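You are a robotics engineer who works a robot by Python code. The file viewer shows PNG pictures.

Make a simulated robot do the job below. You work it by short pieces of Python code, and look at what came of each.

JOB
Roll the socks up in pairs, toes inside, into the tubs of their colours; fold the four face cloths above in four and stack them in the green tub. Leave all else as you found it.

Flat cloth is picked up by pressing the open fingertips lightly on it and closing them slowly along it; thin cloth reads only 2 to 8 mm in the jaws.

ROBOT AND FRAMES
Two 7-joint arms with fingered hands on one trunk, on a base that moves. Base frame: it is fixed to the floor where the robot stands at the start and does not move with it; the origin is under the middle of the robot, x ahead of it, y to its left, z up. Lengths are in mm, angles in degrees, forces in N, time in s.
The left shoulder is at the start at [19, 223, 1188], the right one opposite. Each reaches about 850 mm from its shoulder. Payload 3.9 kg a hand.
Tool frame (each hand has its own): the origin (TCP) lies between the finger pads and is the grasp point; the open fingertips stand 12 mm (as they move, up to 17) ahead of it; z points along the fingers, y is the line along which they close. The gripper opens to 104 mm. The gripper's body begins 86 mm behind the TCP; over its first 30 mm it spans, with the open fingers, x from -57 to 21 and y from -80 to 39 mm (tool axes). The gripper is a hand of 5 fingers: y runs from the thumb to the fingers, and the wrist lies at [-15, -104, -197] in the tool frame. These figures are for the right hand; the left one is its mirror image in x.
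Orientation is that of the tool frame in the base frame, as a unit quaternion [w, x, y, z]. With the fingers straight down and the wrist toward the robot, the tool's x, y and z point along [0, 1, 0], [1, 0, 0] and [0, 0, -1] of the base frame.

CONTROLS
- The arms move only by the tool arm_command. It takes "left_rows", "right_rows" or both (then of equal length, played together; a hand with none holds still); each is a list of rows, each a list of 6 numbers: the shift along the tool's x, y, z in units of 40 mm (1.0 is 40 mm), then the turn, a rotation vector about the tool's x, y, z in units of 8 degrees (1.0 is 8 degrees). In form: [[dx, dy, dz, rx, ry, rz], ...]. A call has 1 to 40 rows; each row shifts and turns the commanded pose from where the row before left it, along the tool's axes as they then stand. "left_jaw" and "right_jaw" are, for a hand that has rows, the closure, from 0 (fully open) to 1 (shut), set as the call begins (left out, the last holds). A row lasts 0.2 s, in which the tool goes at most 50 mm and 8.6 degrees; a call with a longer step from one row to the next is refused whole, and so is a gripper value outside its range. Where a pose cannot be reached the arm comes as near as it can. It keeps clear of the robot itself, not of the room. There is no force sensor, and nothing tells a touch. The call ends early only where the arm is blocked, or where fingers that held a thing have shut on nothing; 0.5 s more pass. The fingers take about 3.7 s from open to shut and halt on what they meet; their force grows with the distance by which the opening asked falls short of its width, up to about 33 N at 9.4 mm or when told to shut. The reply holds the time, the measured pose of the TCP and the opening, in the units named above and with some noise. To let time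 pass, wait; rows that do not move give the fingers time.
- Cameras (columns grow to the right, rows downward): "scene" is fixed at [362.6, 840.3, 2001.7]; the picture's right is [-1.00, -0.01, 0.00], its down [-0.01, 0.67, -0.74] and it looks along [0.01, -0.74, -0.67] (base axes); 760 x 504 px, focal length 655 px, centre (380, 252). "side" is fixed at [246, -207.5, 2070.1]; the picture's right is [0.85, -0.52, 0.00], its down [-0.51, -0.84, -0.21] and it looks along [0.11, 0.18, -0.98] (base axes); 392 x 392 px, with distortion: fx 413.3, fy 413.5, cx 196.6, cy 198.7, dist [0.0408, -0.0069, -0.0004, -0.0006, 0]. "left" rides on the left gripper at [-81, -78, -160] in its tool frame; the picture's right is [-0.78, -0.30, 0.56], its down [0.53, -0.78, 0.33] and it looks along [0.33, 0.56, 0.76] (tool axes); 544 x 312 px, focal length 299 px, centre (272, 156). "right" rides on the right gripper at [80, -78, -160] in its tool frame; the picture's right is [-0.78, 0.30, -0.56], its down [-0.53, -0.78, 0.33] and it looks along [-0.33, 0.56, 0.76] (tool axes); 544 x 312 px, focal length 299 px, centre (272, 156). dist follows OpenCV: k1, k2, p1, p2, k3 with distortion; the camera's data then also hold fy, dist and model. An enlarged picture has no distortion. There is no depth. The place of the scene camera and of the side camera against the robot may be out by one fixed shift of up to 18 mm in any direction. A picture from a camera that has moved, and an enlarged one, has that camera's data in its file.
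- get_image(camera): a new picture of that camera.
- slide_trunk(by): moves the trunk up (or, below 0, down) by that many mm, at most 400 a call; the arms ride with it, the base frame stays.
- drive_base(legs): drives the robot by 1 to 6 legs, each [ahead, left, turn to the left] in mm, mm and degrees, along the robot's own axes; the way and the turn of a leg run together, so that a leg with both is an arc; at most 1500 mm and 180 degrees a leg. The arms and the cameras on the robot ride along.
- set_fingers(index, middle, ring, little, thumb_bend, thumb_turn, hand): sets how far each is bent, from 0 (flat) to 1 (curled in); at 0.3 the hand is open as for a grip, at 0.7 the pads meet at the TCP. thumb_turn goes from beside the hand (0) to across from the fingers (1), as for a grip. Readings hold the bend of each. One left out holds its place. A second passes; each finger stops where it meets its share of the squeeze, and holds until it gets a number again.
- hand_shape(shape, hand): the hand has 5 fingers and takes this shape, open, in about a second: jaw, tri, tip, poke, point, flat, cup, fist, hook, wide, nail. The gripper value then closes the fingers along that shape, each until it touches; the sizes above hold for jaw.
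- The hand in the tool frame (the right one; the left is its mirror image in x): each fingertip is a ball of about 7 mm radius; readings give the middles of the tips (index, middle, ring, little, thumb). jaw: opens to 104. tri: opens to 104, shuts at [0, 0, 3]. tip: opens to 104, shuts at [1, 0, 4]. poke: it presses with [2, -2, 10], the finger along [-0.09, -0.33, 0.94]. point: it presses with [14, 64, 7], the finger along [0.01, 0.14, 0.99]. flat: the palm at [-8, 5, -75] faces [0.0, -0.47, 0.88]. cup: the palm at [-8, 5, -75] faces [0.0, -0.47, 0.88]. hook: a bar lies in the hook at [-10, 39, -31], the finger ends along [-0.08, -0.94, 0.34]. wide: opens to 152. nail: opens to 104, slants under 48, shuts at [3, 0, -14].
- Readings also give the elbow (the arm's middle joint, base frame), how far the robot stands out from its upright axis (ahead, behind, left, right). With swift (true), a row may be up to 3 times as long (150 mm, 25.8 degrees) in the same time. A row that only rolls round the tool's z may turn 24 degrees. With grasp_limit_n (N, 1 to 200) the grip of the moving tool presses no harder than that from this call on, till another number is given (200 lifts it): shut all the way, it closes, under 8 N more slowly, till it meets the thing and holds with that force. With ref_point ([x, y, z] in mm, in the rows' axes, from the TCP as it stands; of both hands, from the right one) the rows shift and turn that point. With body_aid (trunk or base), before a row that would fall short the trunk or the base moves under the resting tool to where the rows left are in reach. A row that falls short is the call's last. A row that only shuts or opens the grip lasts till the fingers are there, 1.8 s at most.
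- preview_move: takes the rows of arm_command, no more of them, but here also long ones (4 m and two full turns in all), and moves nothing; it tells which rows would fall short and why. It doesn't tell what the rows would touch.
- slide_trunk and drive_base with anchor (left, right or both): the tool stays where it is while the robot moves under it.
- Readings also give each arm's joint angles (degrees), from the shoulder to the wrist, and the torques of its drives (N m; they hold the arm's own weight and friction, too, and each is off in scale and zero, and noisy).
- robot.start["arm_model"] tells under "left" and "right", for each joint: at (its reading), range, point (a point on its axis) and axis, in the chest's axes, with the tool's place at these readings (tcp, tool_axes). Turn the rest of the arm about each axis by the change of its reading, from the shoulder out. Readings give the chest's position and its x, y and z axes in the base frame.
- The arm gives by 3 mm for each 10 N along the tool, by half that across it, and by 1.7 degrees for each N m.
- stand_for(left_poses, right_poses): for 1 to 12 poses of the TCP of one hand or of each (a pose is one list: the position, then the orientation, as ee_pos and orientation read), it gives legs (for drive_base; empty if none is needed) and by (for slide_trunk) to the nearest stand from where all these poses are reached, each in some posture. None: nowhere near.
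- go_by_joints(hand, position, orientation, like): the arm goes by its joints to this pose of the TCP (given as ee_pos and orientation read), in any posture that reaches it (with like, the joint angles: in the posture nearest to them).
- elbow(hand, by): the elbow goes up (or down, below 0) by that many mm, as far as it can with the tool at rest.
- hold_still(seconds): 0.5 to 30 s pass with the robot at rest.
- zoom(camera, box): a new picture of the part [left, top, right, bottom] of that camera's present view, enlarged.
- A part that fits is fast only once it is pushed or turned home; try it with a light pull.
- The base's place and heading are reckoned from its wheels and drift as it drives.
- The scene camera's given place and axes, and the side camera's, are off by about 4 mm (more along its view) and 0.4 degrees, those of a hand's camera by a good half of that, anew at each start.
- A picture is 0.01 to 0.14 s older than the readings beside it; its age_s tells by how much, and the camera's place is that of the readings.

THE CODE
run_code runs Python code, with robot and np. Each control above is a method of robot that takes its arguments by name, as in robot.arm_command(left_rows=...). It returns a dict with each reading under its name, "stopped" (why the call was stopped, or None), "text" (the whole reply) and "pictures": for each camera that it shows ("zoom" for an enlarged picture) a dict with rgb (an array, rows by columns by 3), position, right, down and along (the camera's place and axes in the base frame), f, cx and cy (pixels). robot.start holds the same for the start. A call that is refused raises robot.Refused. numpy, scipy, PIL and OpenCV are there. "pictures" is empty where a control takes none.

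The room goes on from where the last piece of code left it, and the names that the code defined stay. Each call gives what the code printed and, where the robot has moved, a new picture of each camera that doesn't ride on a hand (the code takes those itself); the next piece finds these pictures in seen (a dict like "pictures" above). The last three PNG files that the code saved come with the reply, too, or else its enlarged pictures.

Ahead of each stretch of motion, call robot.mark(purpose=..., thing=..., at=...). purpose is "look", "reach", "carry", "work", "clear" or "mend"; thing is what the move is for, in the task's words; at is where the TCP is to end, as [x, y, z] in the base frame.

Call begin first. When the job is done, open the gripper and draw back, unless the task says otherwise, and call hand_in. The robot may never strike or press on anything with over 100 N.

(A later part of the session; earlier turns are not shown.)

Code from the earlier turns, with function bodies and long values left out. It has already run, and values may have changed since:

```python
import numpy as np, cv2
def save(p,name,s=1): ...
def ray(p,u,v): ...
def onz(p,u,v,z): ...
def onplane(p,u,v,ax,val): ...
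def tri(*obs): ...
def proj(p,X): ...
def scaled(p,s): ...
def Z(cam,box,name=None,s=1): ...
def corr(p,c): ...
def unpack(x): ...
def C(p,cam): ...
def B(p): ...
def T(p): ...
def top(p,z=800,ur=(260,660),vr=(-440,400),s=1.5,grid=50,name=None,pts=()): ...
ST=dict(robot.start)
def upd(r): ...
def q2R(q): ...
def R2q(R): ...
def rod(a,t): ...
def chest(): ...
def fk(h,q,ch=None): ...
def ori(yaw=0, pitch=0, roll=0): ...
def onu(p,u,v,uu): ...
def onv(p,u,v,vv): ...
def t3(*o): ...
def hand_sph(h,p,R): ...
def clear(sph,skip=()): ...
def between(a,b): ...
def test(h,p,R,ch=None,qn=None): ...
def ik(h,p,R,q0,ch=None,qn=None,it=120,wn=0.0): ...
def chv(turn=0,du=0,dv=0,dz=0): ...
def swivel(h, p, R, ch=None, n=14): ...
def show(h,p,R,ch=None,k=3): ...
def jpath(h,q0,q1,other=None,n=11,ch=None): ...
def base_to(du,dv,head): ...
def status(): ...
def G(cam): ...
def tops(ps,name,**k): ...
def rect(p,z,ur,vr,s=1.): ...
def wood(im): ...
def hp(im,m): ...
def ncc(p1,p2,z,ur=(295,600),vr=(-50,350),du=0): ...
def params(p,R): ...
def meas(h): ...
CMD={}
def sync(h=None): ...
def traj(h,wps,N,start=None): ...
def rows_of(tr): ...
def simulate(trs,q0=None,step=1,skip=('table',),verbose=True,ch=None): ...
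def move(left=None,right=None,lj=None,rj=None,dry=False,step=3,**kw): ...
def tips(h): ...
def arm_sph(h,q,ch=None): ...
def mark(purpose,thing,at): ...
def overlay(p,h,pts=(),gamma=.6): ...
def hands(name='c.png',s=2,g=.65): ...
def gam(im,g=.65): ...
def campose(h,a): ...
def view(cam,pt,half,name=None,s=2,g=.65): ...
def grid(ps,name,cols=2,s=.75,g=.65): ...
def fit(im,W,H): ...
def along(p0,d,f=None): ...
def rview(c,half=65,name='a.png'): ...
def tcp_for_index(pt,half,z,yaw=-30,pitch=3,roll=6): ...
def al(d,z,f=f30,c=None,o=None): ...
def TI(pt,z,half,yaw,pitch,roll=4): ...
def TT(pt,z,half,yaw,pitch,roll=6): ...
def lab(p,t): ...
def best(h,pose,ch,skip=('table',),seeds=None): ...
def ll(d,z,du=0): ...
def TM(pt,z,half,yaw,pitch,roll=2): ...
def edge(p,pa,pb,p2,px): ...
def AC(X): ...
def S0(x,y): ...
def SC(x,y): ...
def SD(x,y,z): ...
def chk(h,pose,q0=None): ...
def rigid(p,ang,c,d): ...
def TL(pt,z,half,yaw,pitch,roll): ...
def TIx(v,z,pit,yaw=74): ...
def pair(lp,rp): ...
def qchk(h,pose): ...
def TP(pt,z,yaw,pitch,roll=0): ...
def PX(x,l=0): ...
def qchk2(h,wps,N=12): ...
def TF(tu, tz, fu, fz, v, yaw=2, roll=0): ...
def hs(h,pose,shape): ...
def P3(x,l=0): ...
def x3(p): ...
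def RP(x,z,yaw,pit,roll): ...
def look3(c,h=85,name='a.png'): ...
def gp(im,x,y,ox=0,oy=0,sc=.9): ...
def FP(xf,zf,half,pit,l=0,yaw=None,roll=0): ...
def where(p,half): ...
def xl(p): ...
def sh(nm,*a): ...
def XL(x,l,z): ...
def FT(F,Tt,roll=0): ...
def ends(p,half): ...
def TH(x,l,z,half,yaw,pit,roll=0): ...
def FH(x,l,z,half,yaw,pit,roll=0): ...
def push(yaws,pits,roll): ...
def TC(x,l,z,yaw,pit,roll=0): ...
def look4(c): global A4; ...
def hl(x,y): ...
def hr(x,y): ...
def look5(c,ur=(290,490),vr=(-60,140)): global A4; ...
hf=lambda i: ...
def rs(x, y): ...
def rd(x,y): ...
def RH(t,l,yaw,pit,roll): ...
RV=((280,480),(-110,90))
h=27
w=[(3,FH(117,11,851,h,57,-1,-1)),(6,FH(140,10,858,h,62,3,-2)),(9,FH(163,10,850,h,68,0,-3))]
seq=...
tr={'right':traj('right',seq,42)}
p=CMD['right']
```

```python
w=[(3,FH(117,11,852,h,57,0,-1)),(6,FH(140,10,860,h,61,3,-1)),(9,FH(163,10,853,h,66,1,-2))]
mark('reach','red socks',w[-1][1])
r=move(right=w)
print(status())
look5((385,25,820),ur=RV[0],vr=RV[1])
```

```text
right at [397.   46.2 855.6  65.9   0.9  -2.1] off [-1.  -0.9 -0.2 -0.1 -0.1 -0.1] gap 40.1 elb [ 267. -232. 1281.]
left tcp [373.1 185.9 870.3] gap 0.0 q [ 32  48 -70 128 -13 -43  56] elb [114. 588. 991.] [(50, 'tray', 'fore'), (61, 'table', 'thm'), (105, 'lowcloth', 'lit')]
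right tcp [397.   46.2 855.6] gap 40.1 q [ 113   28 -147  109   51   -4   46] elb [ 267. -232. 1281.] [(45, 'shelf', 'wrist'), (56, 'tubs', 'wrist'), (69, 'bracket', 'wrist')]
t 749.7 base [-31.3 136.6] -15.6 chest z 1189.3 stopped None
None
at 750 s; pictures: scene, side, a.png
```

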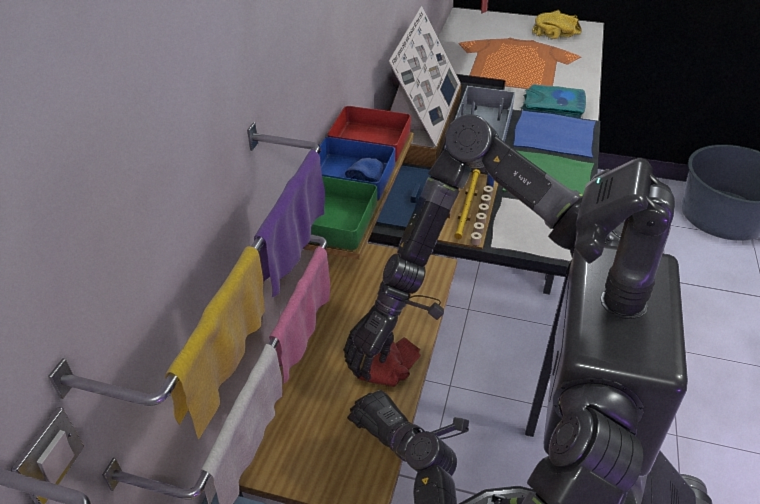

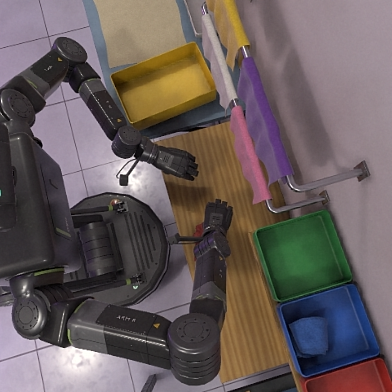

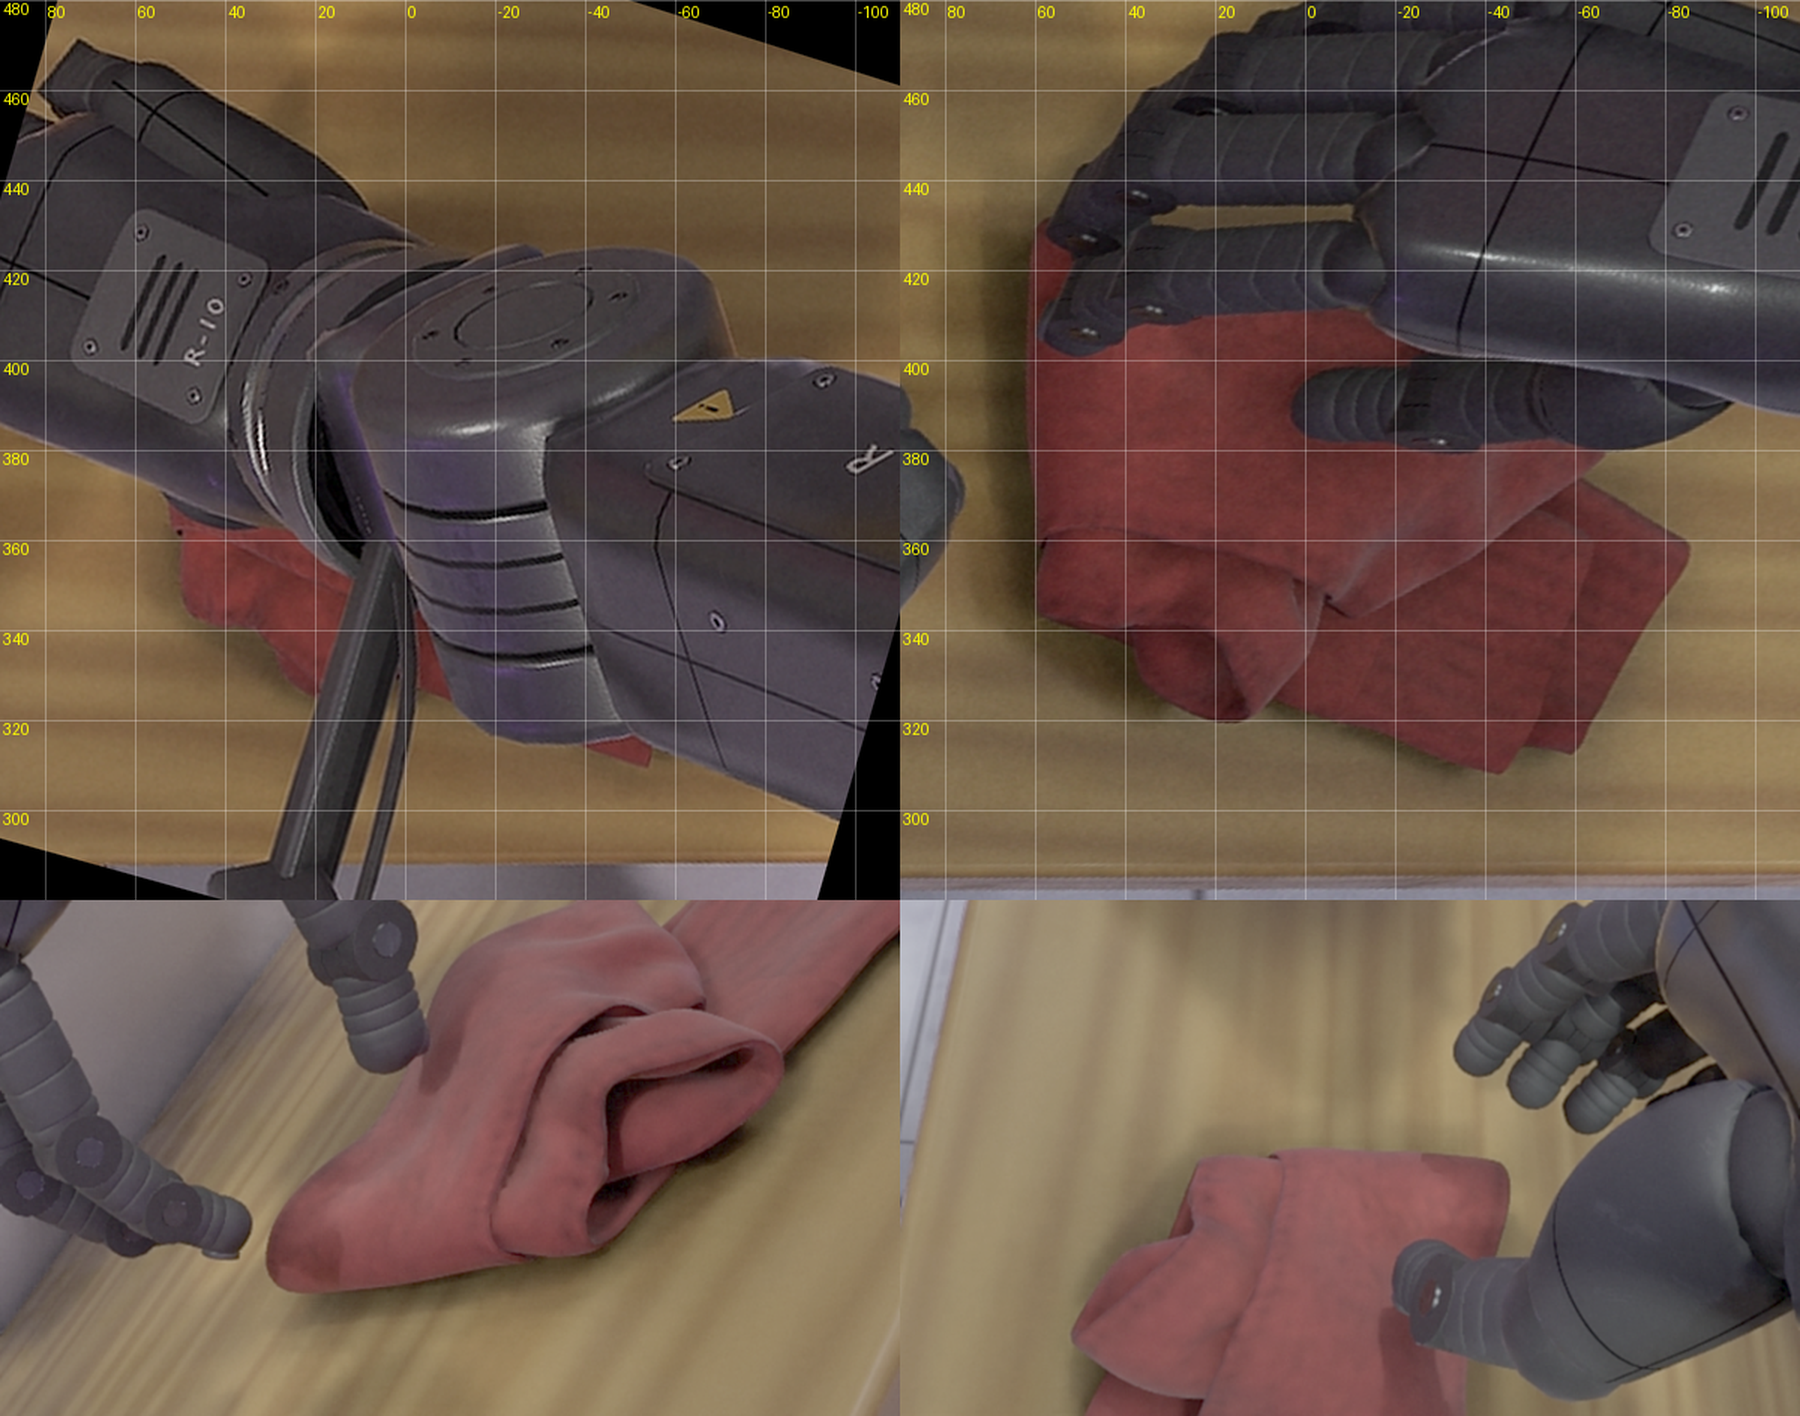

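```python
c0=np.array([400.,52.]);a_=np.radians(75);d=np.array([np.cos(a_),np.sin(a_)]);n=np.array([-np.sin(a_),np.cos(a_)])
h=27
print(ends(CMD['right'],h))
w=[(2,FH(17,2,838,h,70,-5,-5)),(7,FH(16,2,810,h,73,-10,-6))]
for k,p in w:print(np.round(p,1),ends(p,h))
tr=move(right=w,dry=True,step=2)
```

```text
[array([ 21.,  -4., 853.]), array([-32.,   5., 852.])]
[393.1  44.  843.6  70.   -5.   -5. ] [array([ 17.,   2., 838.]), array([-37.,   7., 843.])]
[394.3  43.2 817.9  73.  -10.   -6. ] [array([ 16.,   2., 810.]), array([-37.,   4., 819.])]
max step 8.1 4.4
 0 r [ 112   30 -145  109   66   -6   30] e0 [(44, 'shelf', 'wrist'), (56, 'tubs', 'wrist')] | (61, 'fm', 'fm')
 2 r [ 111   26 -145  108   73  -11   20] e0 [(45, 'shelf', 'wrist'), (58, 'tubs', 'wrist')] | (62, 'fm', 'kn')
 4 r [ 110   24 -145  106   78  -12   14] e0 [(45, 'shelf', 'wrist'), (60, 'tubs', 'wrist')] | (63, 'fm', 'kn')
 6 r [ 109   22 -145  105   79  -13   12] e0 [(48, 'shelf', 'wrist'), (59, 'tubs', 'fore')] | (66, 'fm', 'kn')
 7 r [ 108   22 -145  104   80  -13   11] e0 [(48, 'shelf', 'wrist'), (59, 'tubs', 'fore')] | (66, 'fm', 'kn')
every row is in reach
right fingertips at the last pose, as now bent (base frame): [[400.0, -37.0, 808.0], [415.0, -46.0, 810.0], [429.0, -54.0, 815.0], [442.0, -57.0, 829.0], [375.0, -87.0, 820.0]]
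at 750 s; pictures: scene, side
```

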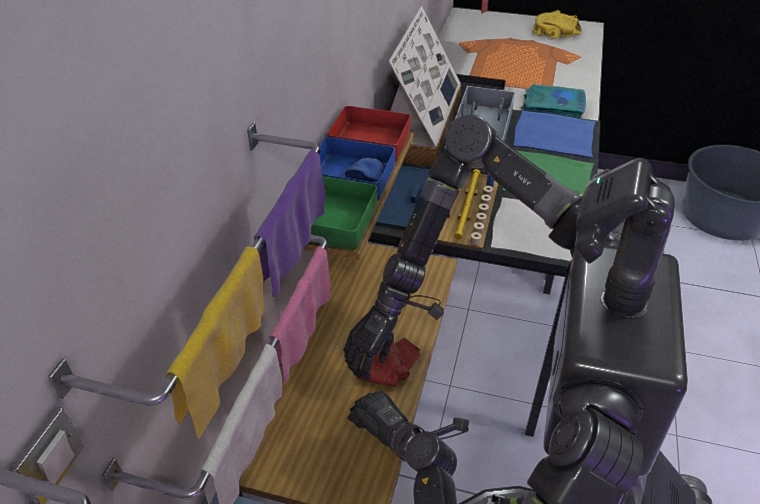

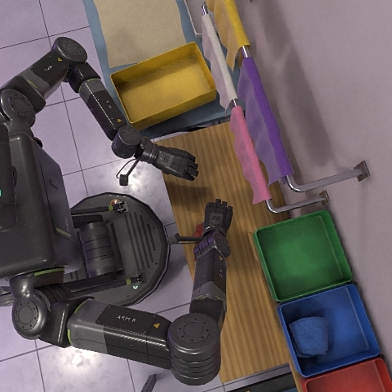

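```python
w=[(2,FH(17,1,838,h,70,-4,-4)),(7,FH(16,0,812,h,73,-9,-4))]
mark('reach','red socks',w[-1][1])
r=move(right=w)
print(tips('right'))
a,s,l,b=look3((390,35,818),55)
```

```text
right at [395.7  41.7 819.8  73.1  -9.1  -4.1] off [-0.6 -0.8  0.3  0.1 -0.1 -0.1] gap 40.1 elb [ 281. -219. 1248.]
[[397.5  69.2 811.5]
 [414.3  64.3 812.1]
 [430.3  59.9 816.2]
 [444.5  59.9 829.4]
 [387.4  13.8 821. ]]
at 751 s; pictures: scene, side, a.png
```

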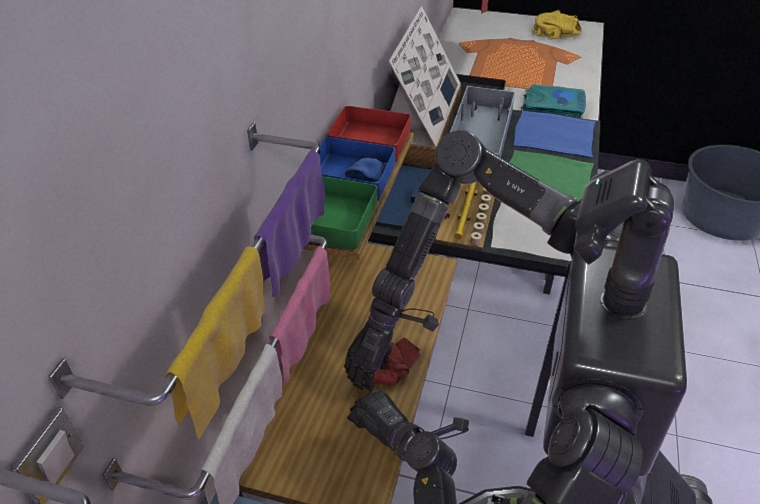

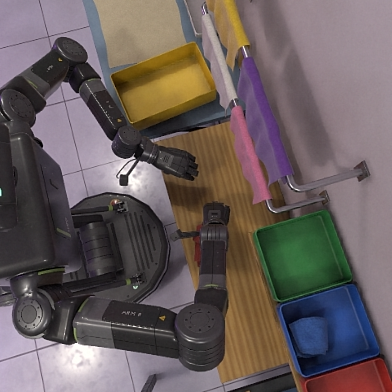

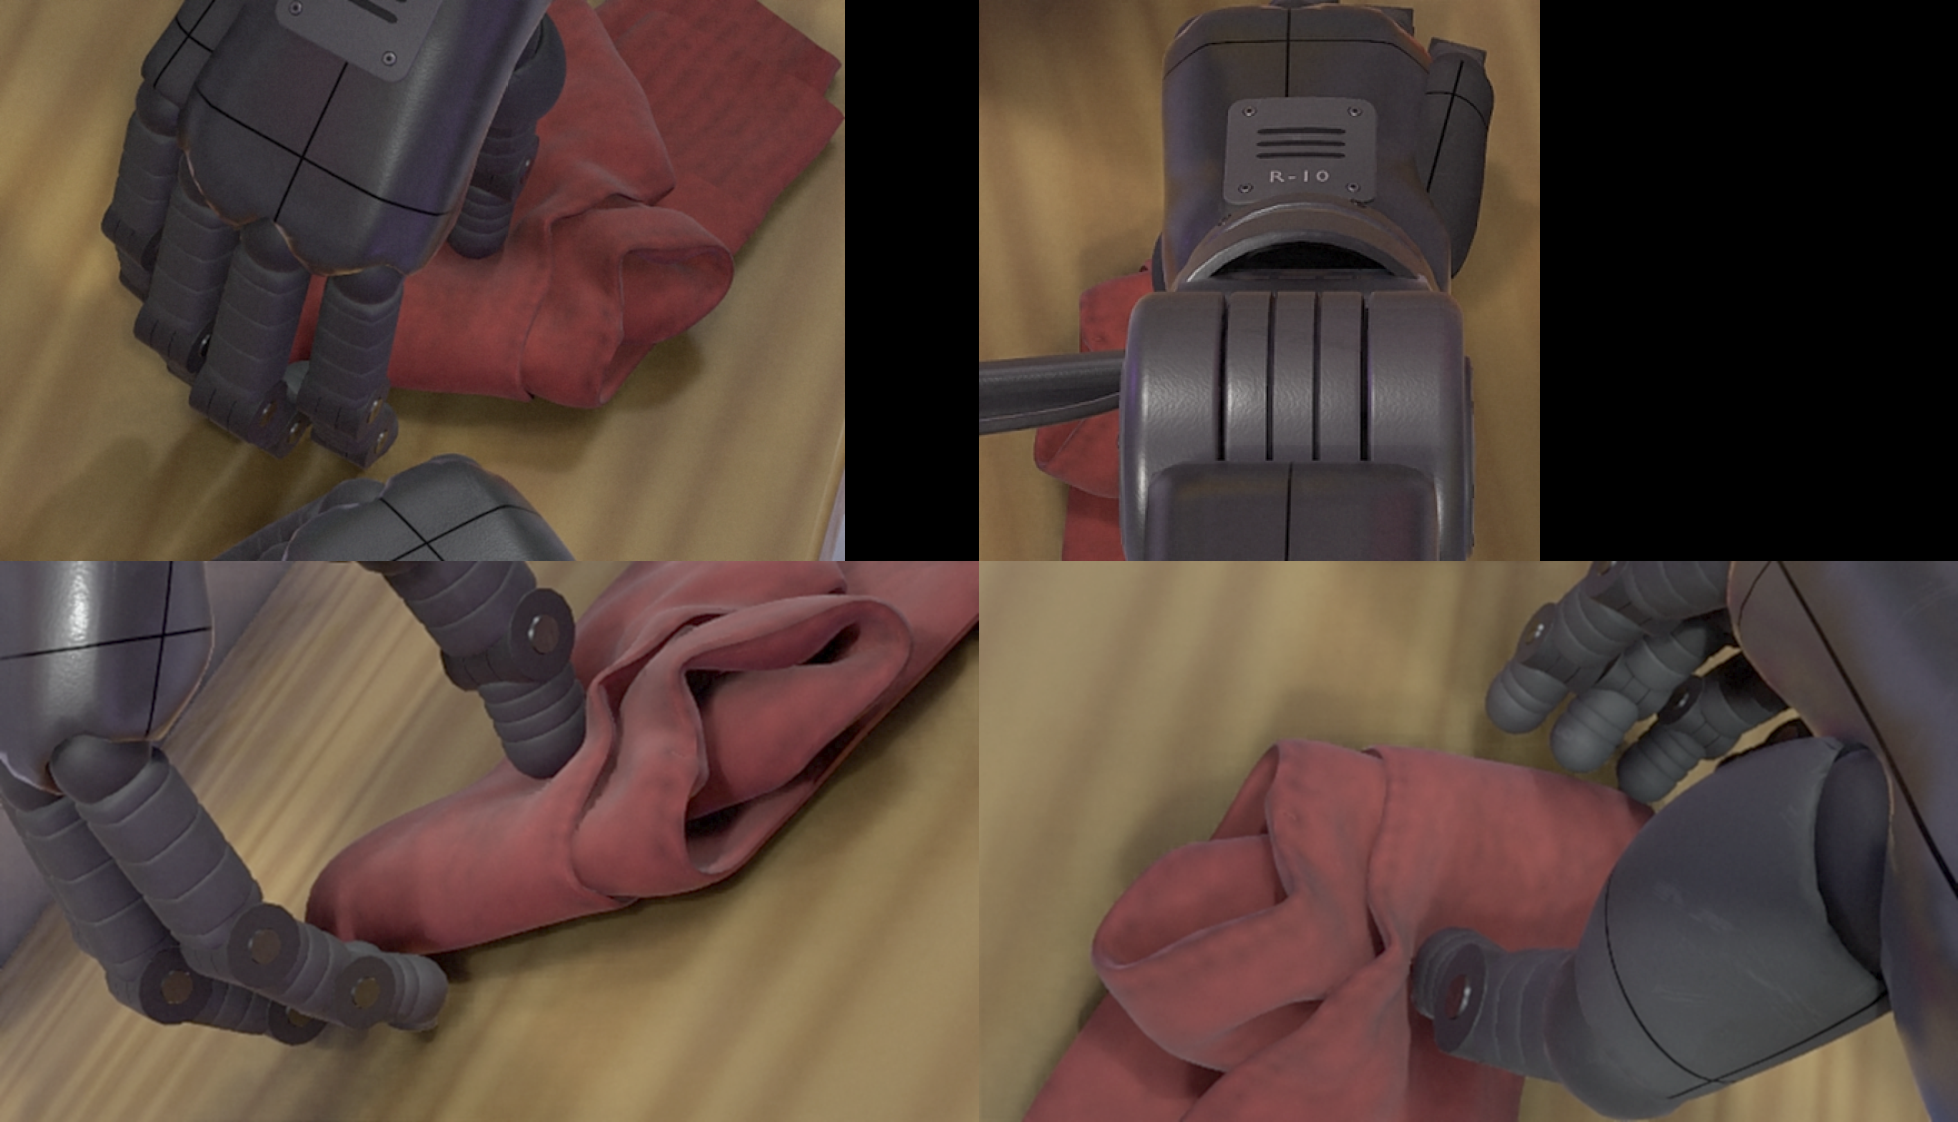

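```python
w=[(1,TH(-37.5,2,820,27,73,-9.5,-4)),(4,TH(-37.5,2,819.5,21.5,73,-11.5,-3)),(7,TH(-37.5,2,819.5,16,73,-10,-3)),(10,TH(-37.5,2,820,11.5,73,-3,-3))]
for (k,p),h in zip(w,(27,21.5,16,11.5)):print(np.round(p,1),ends(p,h))
tr=move(right=w,dry=True,step=5)
mark('work','red socks',w[-1][1])
r=move(right=w,rj=1.0,grasp_limit_n=5)
print(tips('right'),ST['right_fingertips'])
a,s,l,b=look3((385,25,820),55)
```

```text
[396.1  42.3 818.7  73.   -9.5  -4. ] [array([ 16.,   0., 811.]), array([-38.,   2., 820.])]
[394.5  37.1 818.3  73.  -11.5  -3. ] [array([  5.,   1., 811.]), array([-38.,   2., 819.])]
[393.   31.9 819.9  73.  -10.   -3. ] [array([ -6.,   1., 814.]), array([-38.,   2., 819.])]
[391.6  27.5 822.6  73.   -3.   -3. ] [array([-15.,   1., 819.]), array([-38.,   2., 820.])]
max step 2.2 3.2
 0 r [ 106   26 -141  103   90  -16   -1] e0 [(40, 'shelf', 'wrist'), (54, 'tubs', 'fore')] | (67, 'fm', 'kn')
 5 r [ 106   26 -140  102   95  -19   -5] e0 [(36, 'shelf', 'wrist'), (51, 'tubs', 'fore')] | (73, 'fm', 'kn')
10 r [ 104   34 -139  105   95  -13  -12] e0 [(48, 'shelf', 'wrist'), (64, 'tubs', 'wrist')] | (85, 'fm', 'kn')
every row is in reach
right fingertips at the last pose, as now bent (base frame): [[394.0, -50.0, 816.0], [408.0, -59.0, 817.0], [422.0, -68.0, 821.0], [435.0, -73.0, 835.0], [368.0, -101.0, 821.0]]
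right at [390.   27.  822.6  73.2  -3.   -3.2] off [-1.6 -0.5  0.   0.2  0.  -0.2] gap 0.0 elb [ 242. -293. 1183.]
[[384.5  30.9 817.6]
 [402.3  27.6 819. ]
 [416.5  18.8 824.5]
 [430.   17.4 837.2]
 [385.8  11.2 820.6]] [[6.7, 2.4, 4.5], [-11.4, 4.4, 4.0], [-27.8, -0.2, -0.3], [-41.8, 1.7, -12.4], [-0.4, -16.2, 2.9]]
at 754 s; pictures: scene, side, a.png
```

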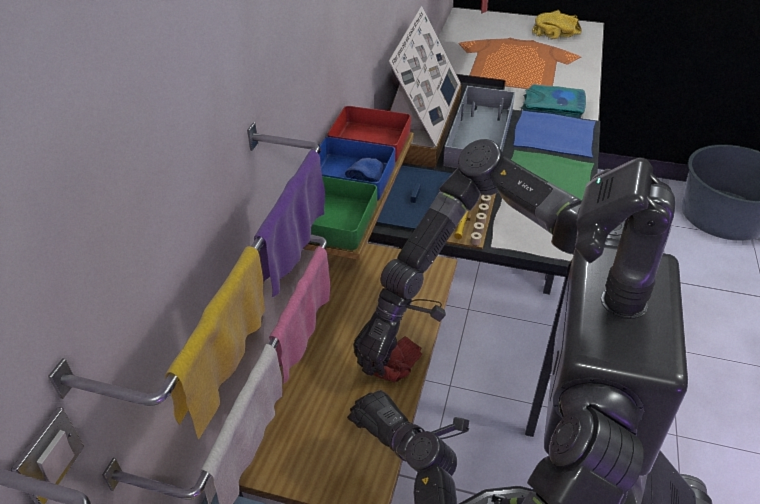

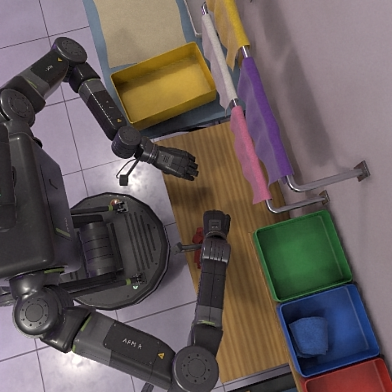

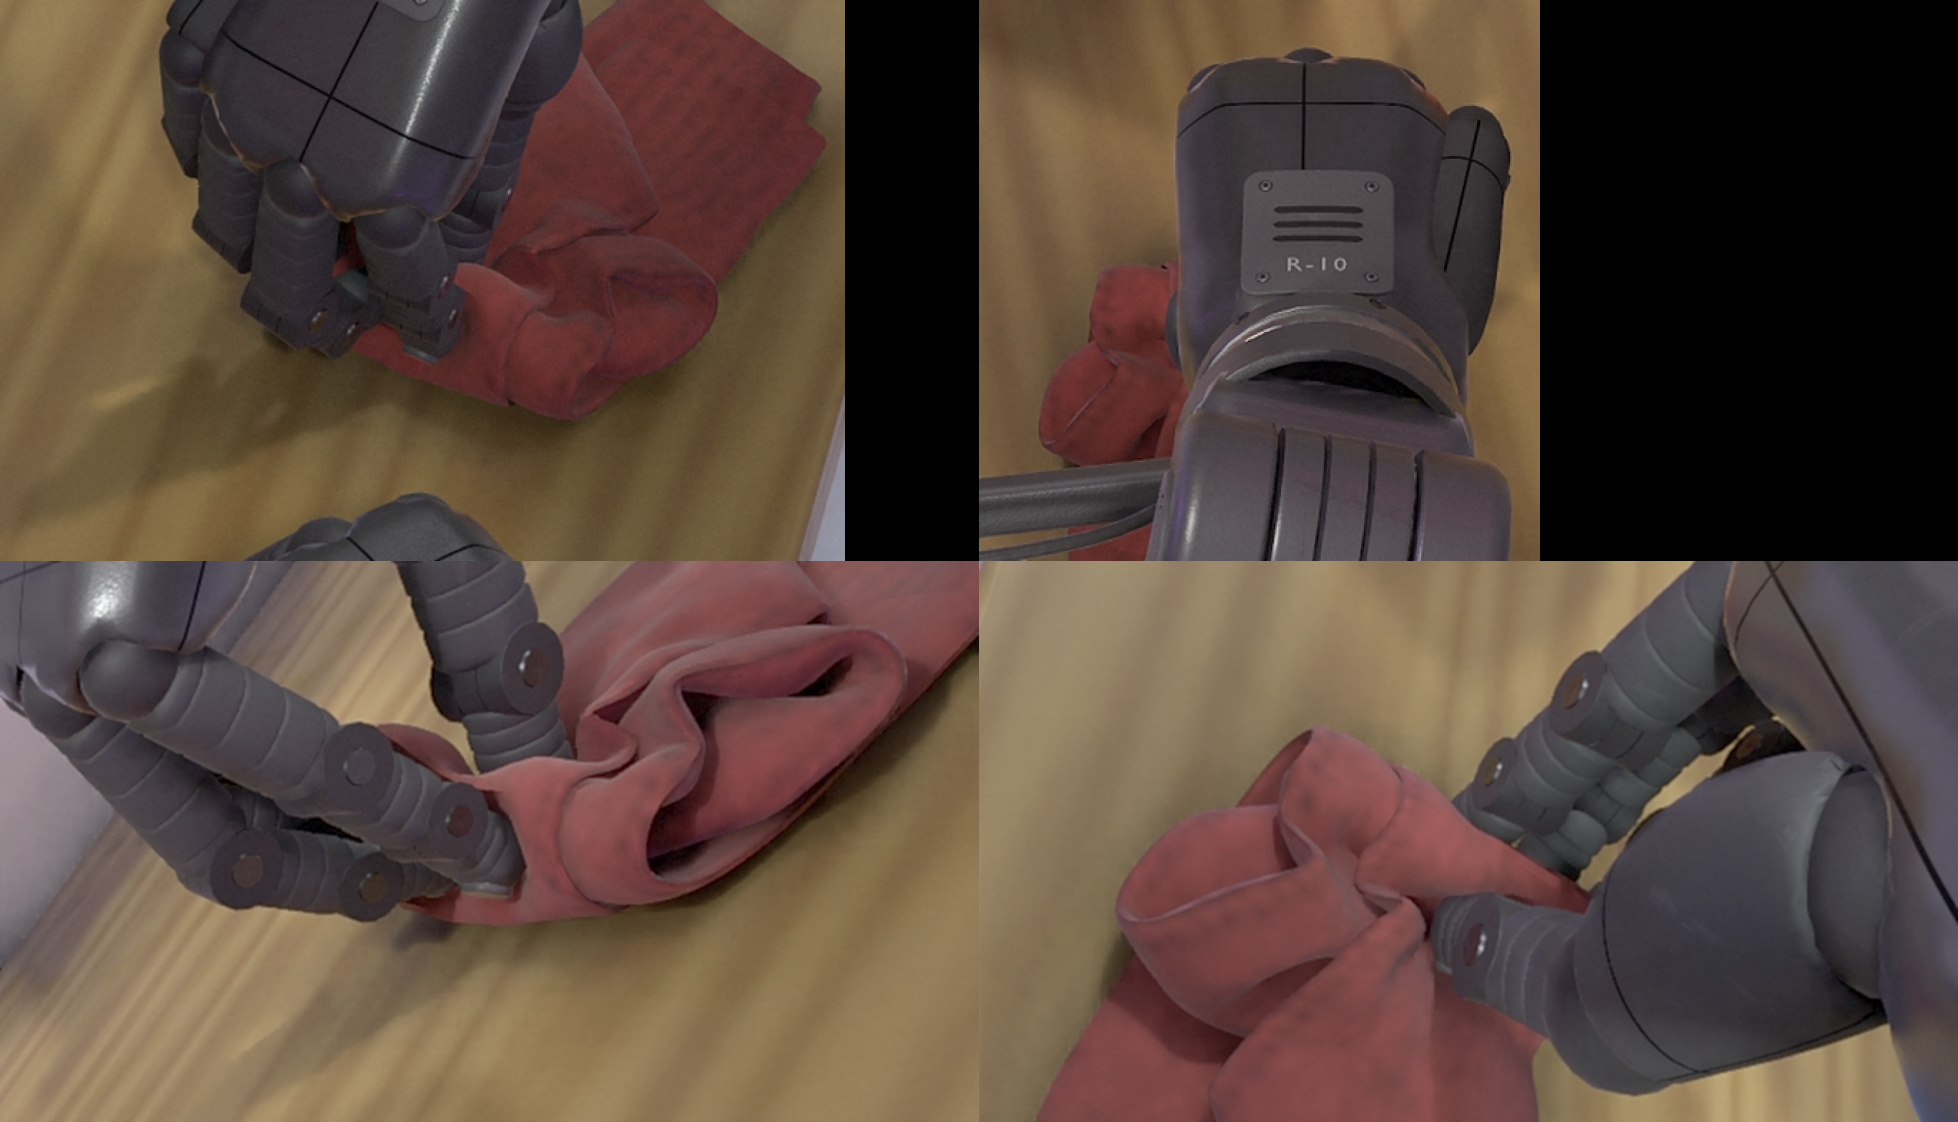

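```python
p=CMD['right']
w=[(3,[p[0]-1,p[1]-2,842,72,3,-3]),(6,[p[0]-3,p[1]-8,865,70,9,-2])]
tr=move(right=w,dry=True,step=3)
mark('work','red socks',w[-1][1])
r=move(right=w)
a,s,l,b=look3((375,5,835),68)
```

```text
max step 9.9 2.6
 0 r [  92   41 -122  105   86  -25  -12] e0 [(48, 'shelf', 'wrist'), (64, 'tubs', 'wrist')] | (84, 'fm', 'kn')
 3 r [  92   46 -120  108   89  -22  -16] e0 [(52, 'shelf', 'wrist'), (66, 'tubs', 'wrist')] | (81, 'fm', 'fm')
 6 r [  92   52 -118  111   96  -19  -23] e0 [(57, 'shelf', 'wrist'), (69, 'tubs', 'wrist')] | (82, 'fm', 'fm')
every row is in reach
right fingertips at the last pose, as now bent (base frame): [[375.0, -78.0, 861.0], [391.0, -87.0, 862.0], [401.0, -100.0, 866.0], [413.0, -108.0, 878.0], [370.0, -96.0, 859.0]]
right at [387.2  18.7 864.9  70.    9.   -1.9] off [-1.4 -0.8 -0.1  0.   0.   0.1] gap 0.0 elb [ 199. -337. 1179.]
at 756 s; pictures: scene, side, a.png
```

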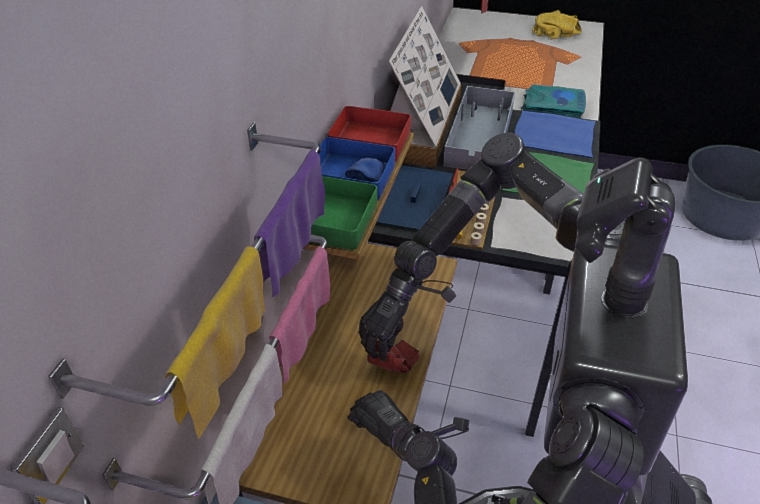

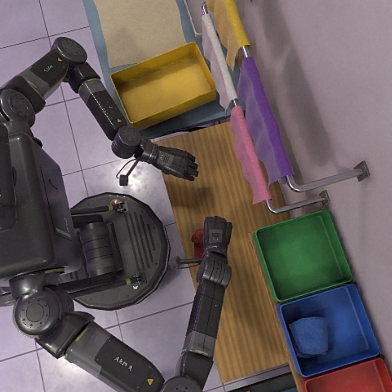

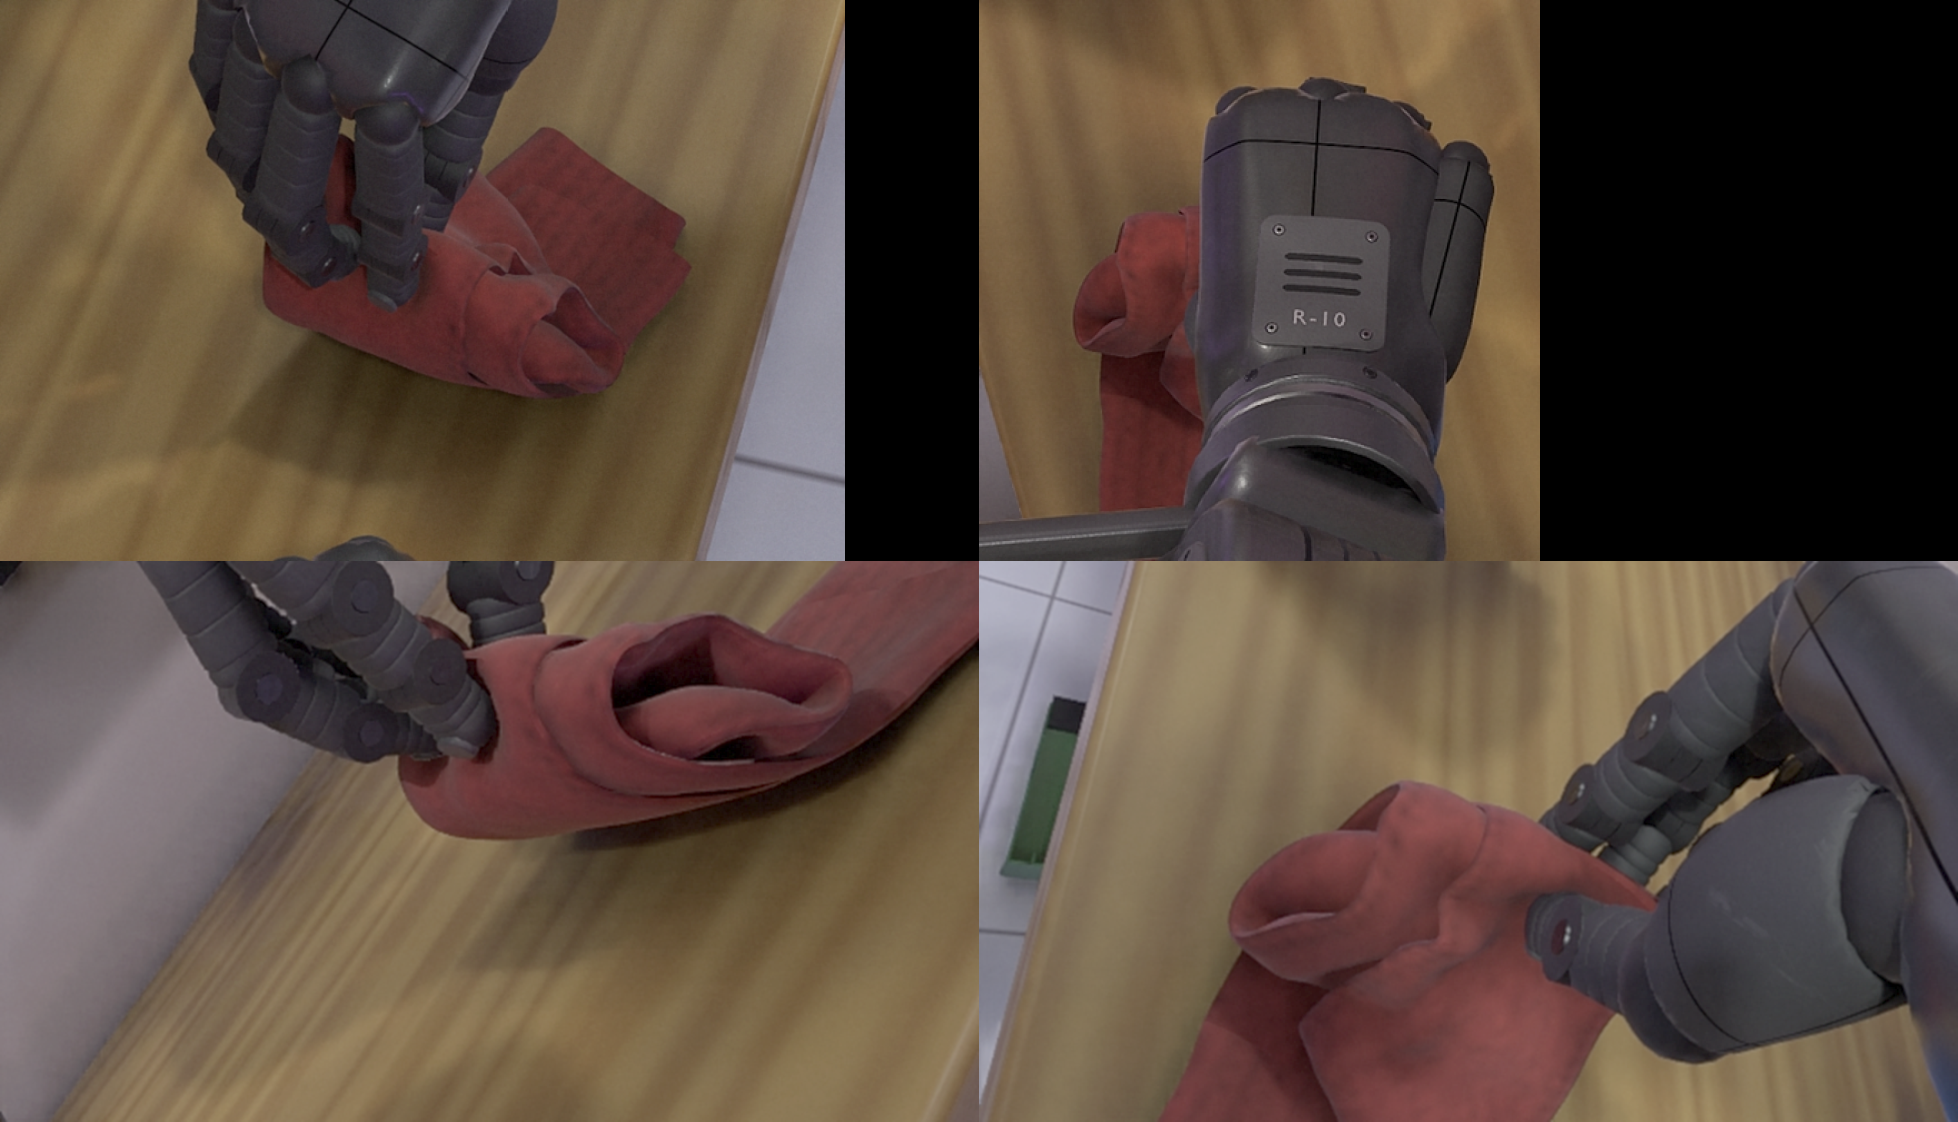

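```python
w=[(4,[398,32,893,60,22,-6]),(8,[405,42,908,50,34,-10])]
tr=move(right=w,dry=True,step=2)
```

```text
max step 10.7 5.8
 0 r [  91   52 -117  111   95  -19  -23] e0 [(57, 'shelf', 'wrist'), (69, 'tubs', 'wrist')] | (81, 'fm', 'fm')
 2 r [  92   54 -119  114   80  -13   -7] e0 [(72, 'shelf', 'wrist'), (74, 'lowcloth', 'kn')] | (79, 'fm', 'fm')
 4 r [ 72  60 -97 119  45 -16  21] e0 [(67, 'lowcloth', 'kn'), (82, 'shelf', 'palm')] | (80, 'fm', 'fm')
 6 r [ 50  60 -75 123  19 -22  38] e0 [(59, 'lowcloth', 'lit'), (88, 'shelf', 'palm')] | (83, 'fm', 'fm')
 8 r [ 38  57 -65 125   5 -25  46] e0 [(57, 'lowcloth', 'lit'), (90, 'shelf', 'kn')] | (85, 'fm', 'fm')
every row is in reach
right fingertips at the last pose, as now bent (base frame): [[401.0, -60.0, 904.0], [410.0, -75.0, 908.0], [414.0, -91.0, 912.0], [415.0, -104.0, 924.0], [391.0, -74.0, 896.0]]
at 756 s; pictures: scene, side
```

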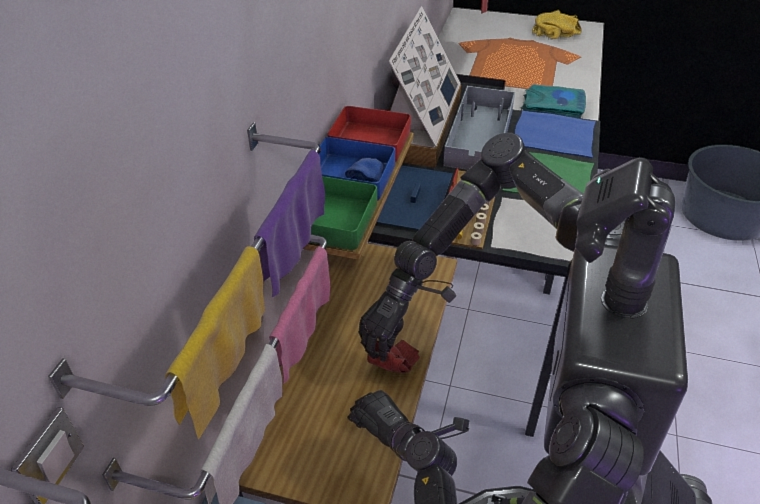

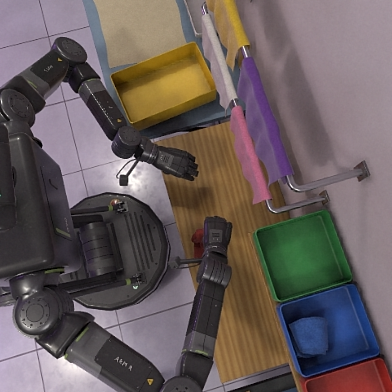

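```python
w=[(5,[398,32,891,60,22,-6]),(10,[405,42,903,50,34,-10])]
mark('work','red socks',w[-1][1])
r=move(right=w)
print(status())
a,s,l,b=look3((390,25,850),80)
```

```text
right at [403.3  41.9 902.3  49.9  34.3  -9.9] off [-1.7 -0.1 -0.7 -0.1  0.3  0.1] gap 0.0 elb [ 102. -353. 1033.]
left tcp [372.5 185.5 870.7] gap 0.0 q [ 32  48 -70 128 -13 -43  56] elb [114. 588. 991.] [(51, 'tray', 'fore'), (62, 'table', 'thm'), (105, 'lowcloth', 'lit')]
right tcp [403.3  41.9 902.3] gap 0.0 q [ 36  57 -63 124   4 -24  45] elb [ 102. -353. 1033.] [(62, 'lowcloth', 'lit'), (90, 'table', 'thm'), (96, 'shelf', 'kn')]
t 759.1 base [-31.3 136.6] -15.6 chest z 1189.5 stopped None
None
at 759 s; pictures: scene, side, a.png
```

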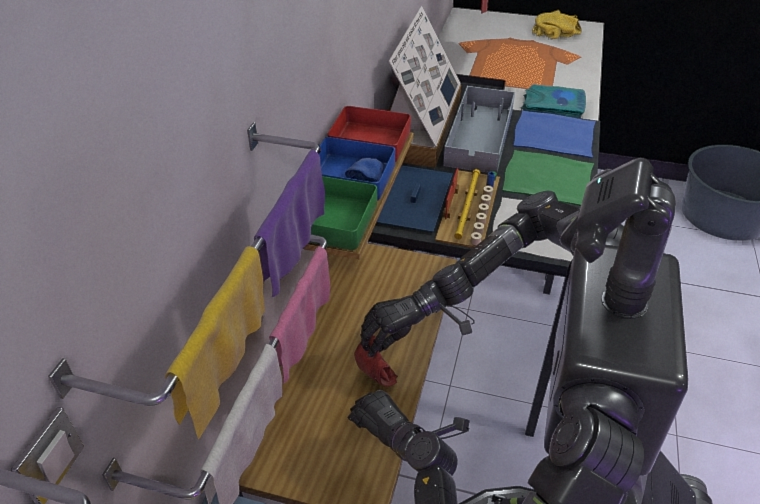

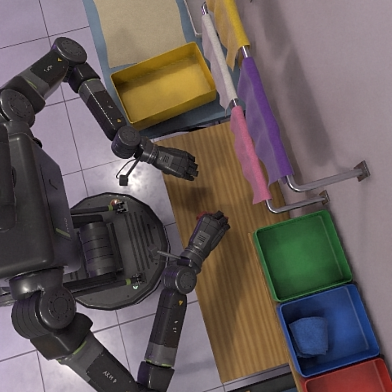

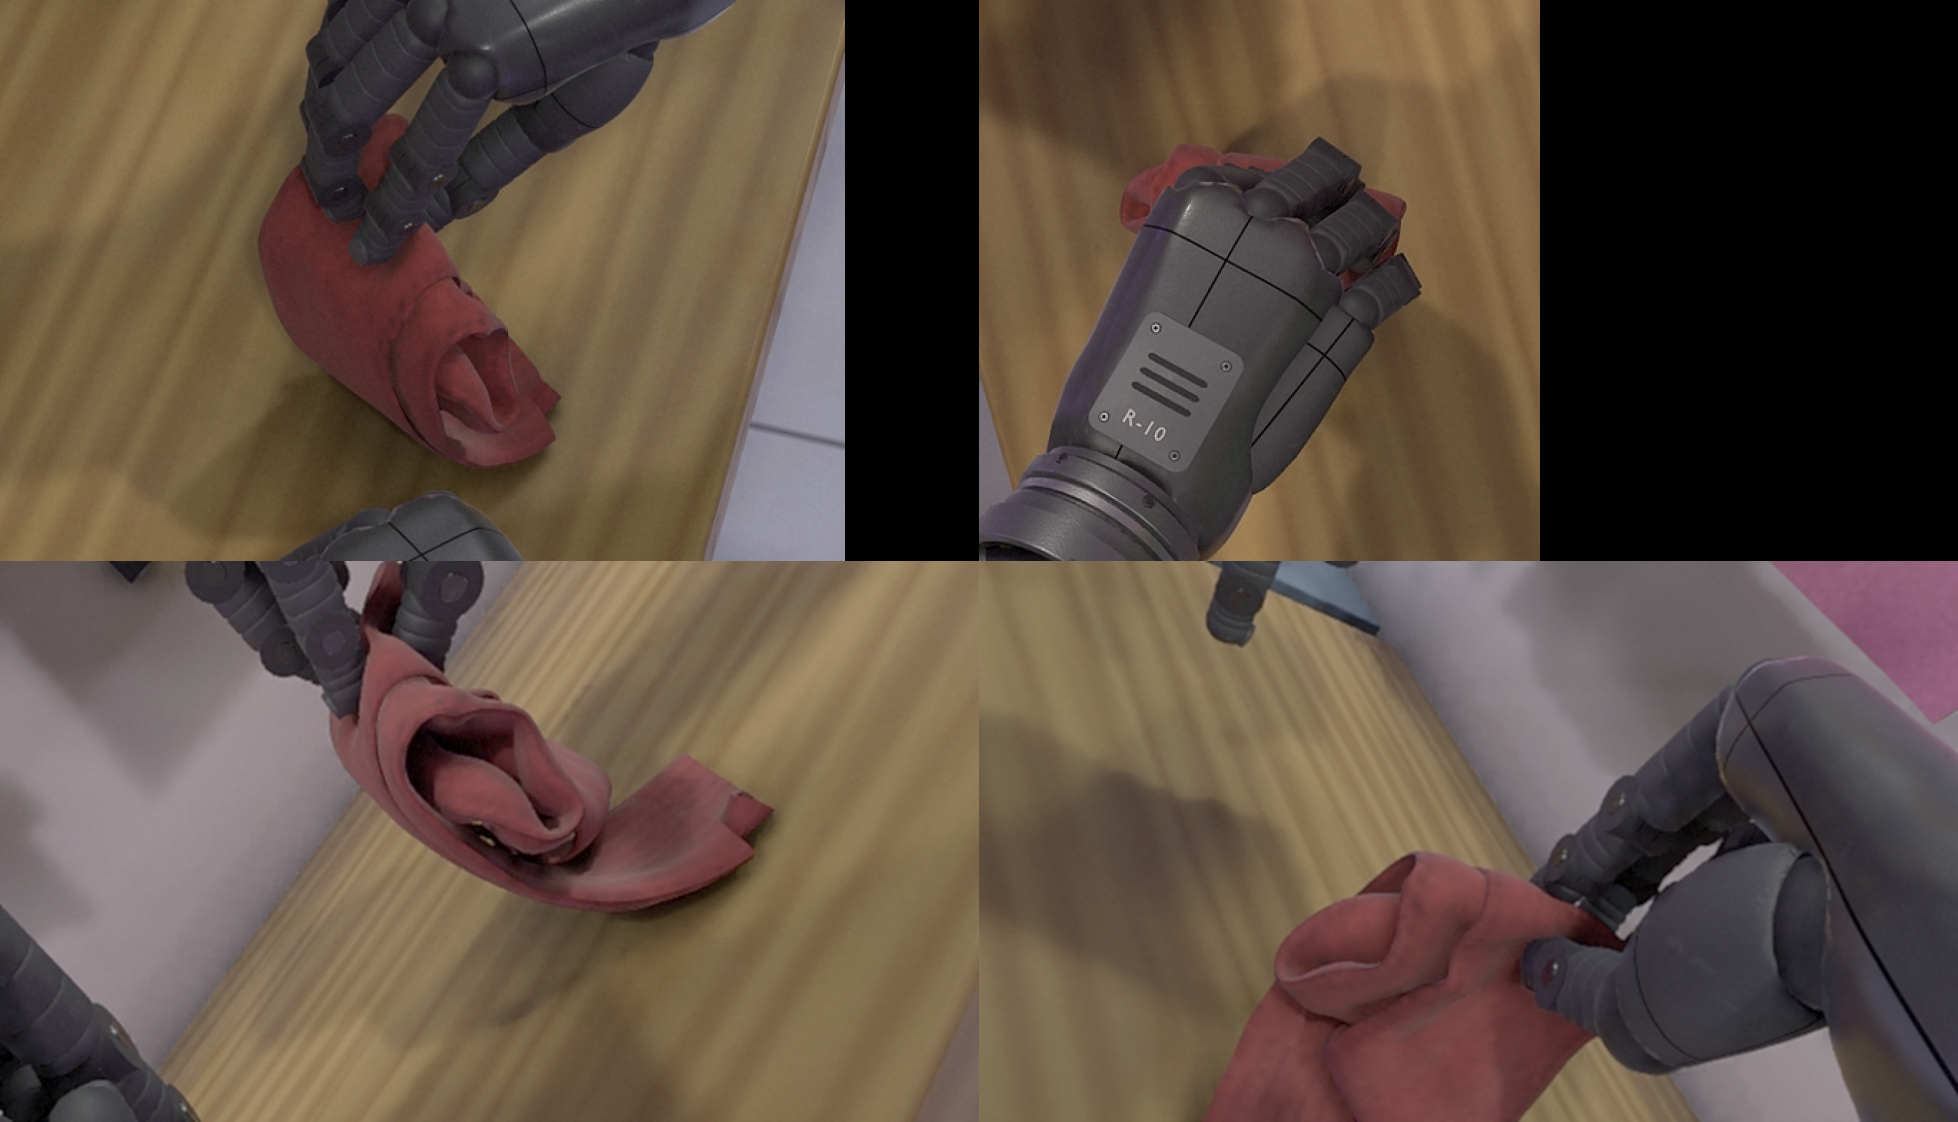

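```python
L=lambda x,y:gp(l,x,y,0,562);S=lambda x,y:gp(a,x,y,0,0);Rr=lambda x,y:gp(b,x,y,979,562)
print(t3(L(773,810),S(560,396)),'A near cuff')
print(t3(L(753,852),S(555,438)),'B near cuff')
print(T(onz(*L(689,755),803)).round(),'A far cuff')
print(t3(L(560,840),S(503,428),Rr(1280,975)),'B nose end')
print(t3(L(410,760),S(435,365),Rr(1415,853)),'B fold end')
b2=view('right',(385,5,830),75);l2=view('left',(390,15,840),50)
grid([l2,b2],'a.png',cols=2,s=.9,g=.55)
```

```text
(array([345.,  24., 808.]), [1.9, 1.9]) A near cuff
(array([342.,  41., 809.]), [2.3, 2.3]) B near cuff
[391. -21. 803.] A far cuff
(array([356.,  65., 844.]), [3.5, 4.1, 2.5]) B nose end
(array([373.,  74., 884.]), [3.9, 5.7, 2.7]) B fold end
at 759 s; pictures: a.png
```

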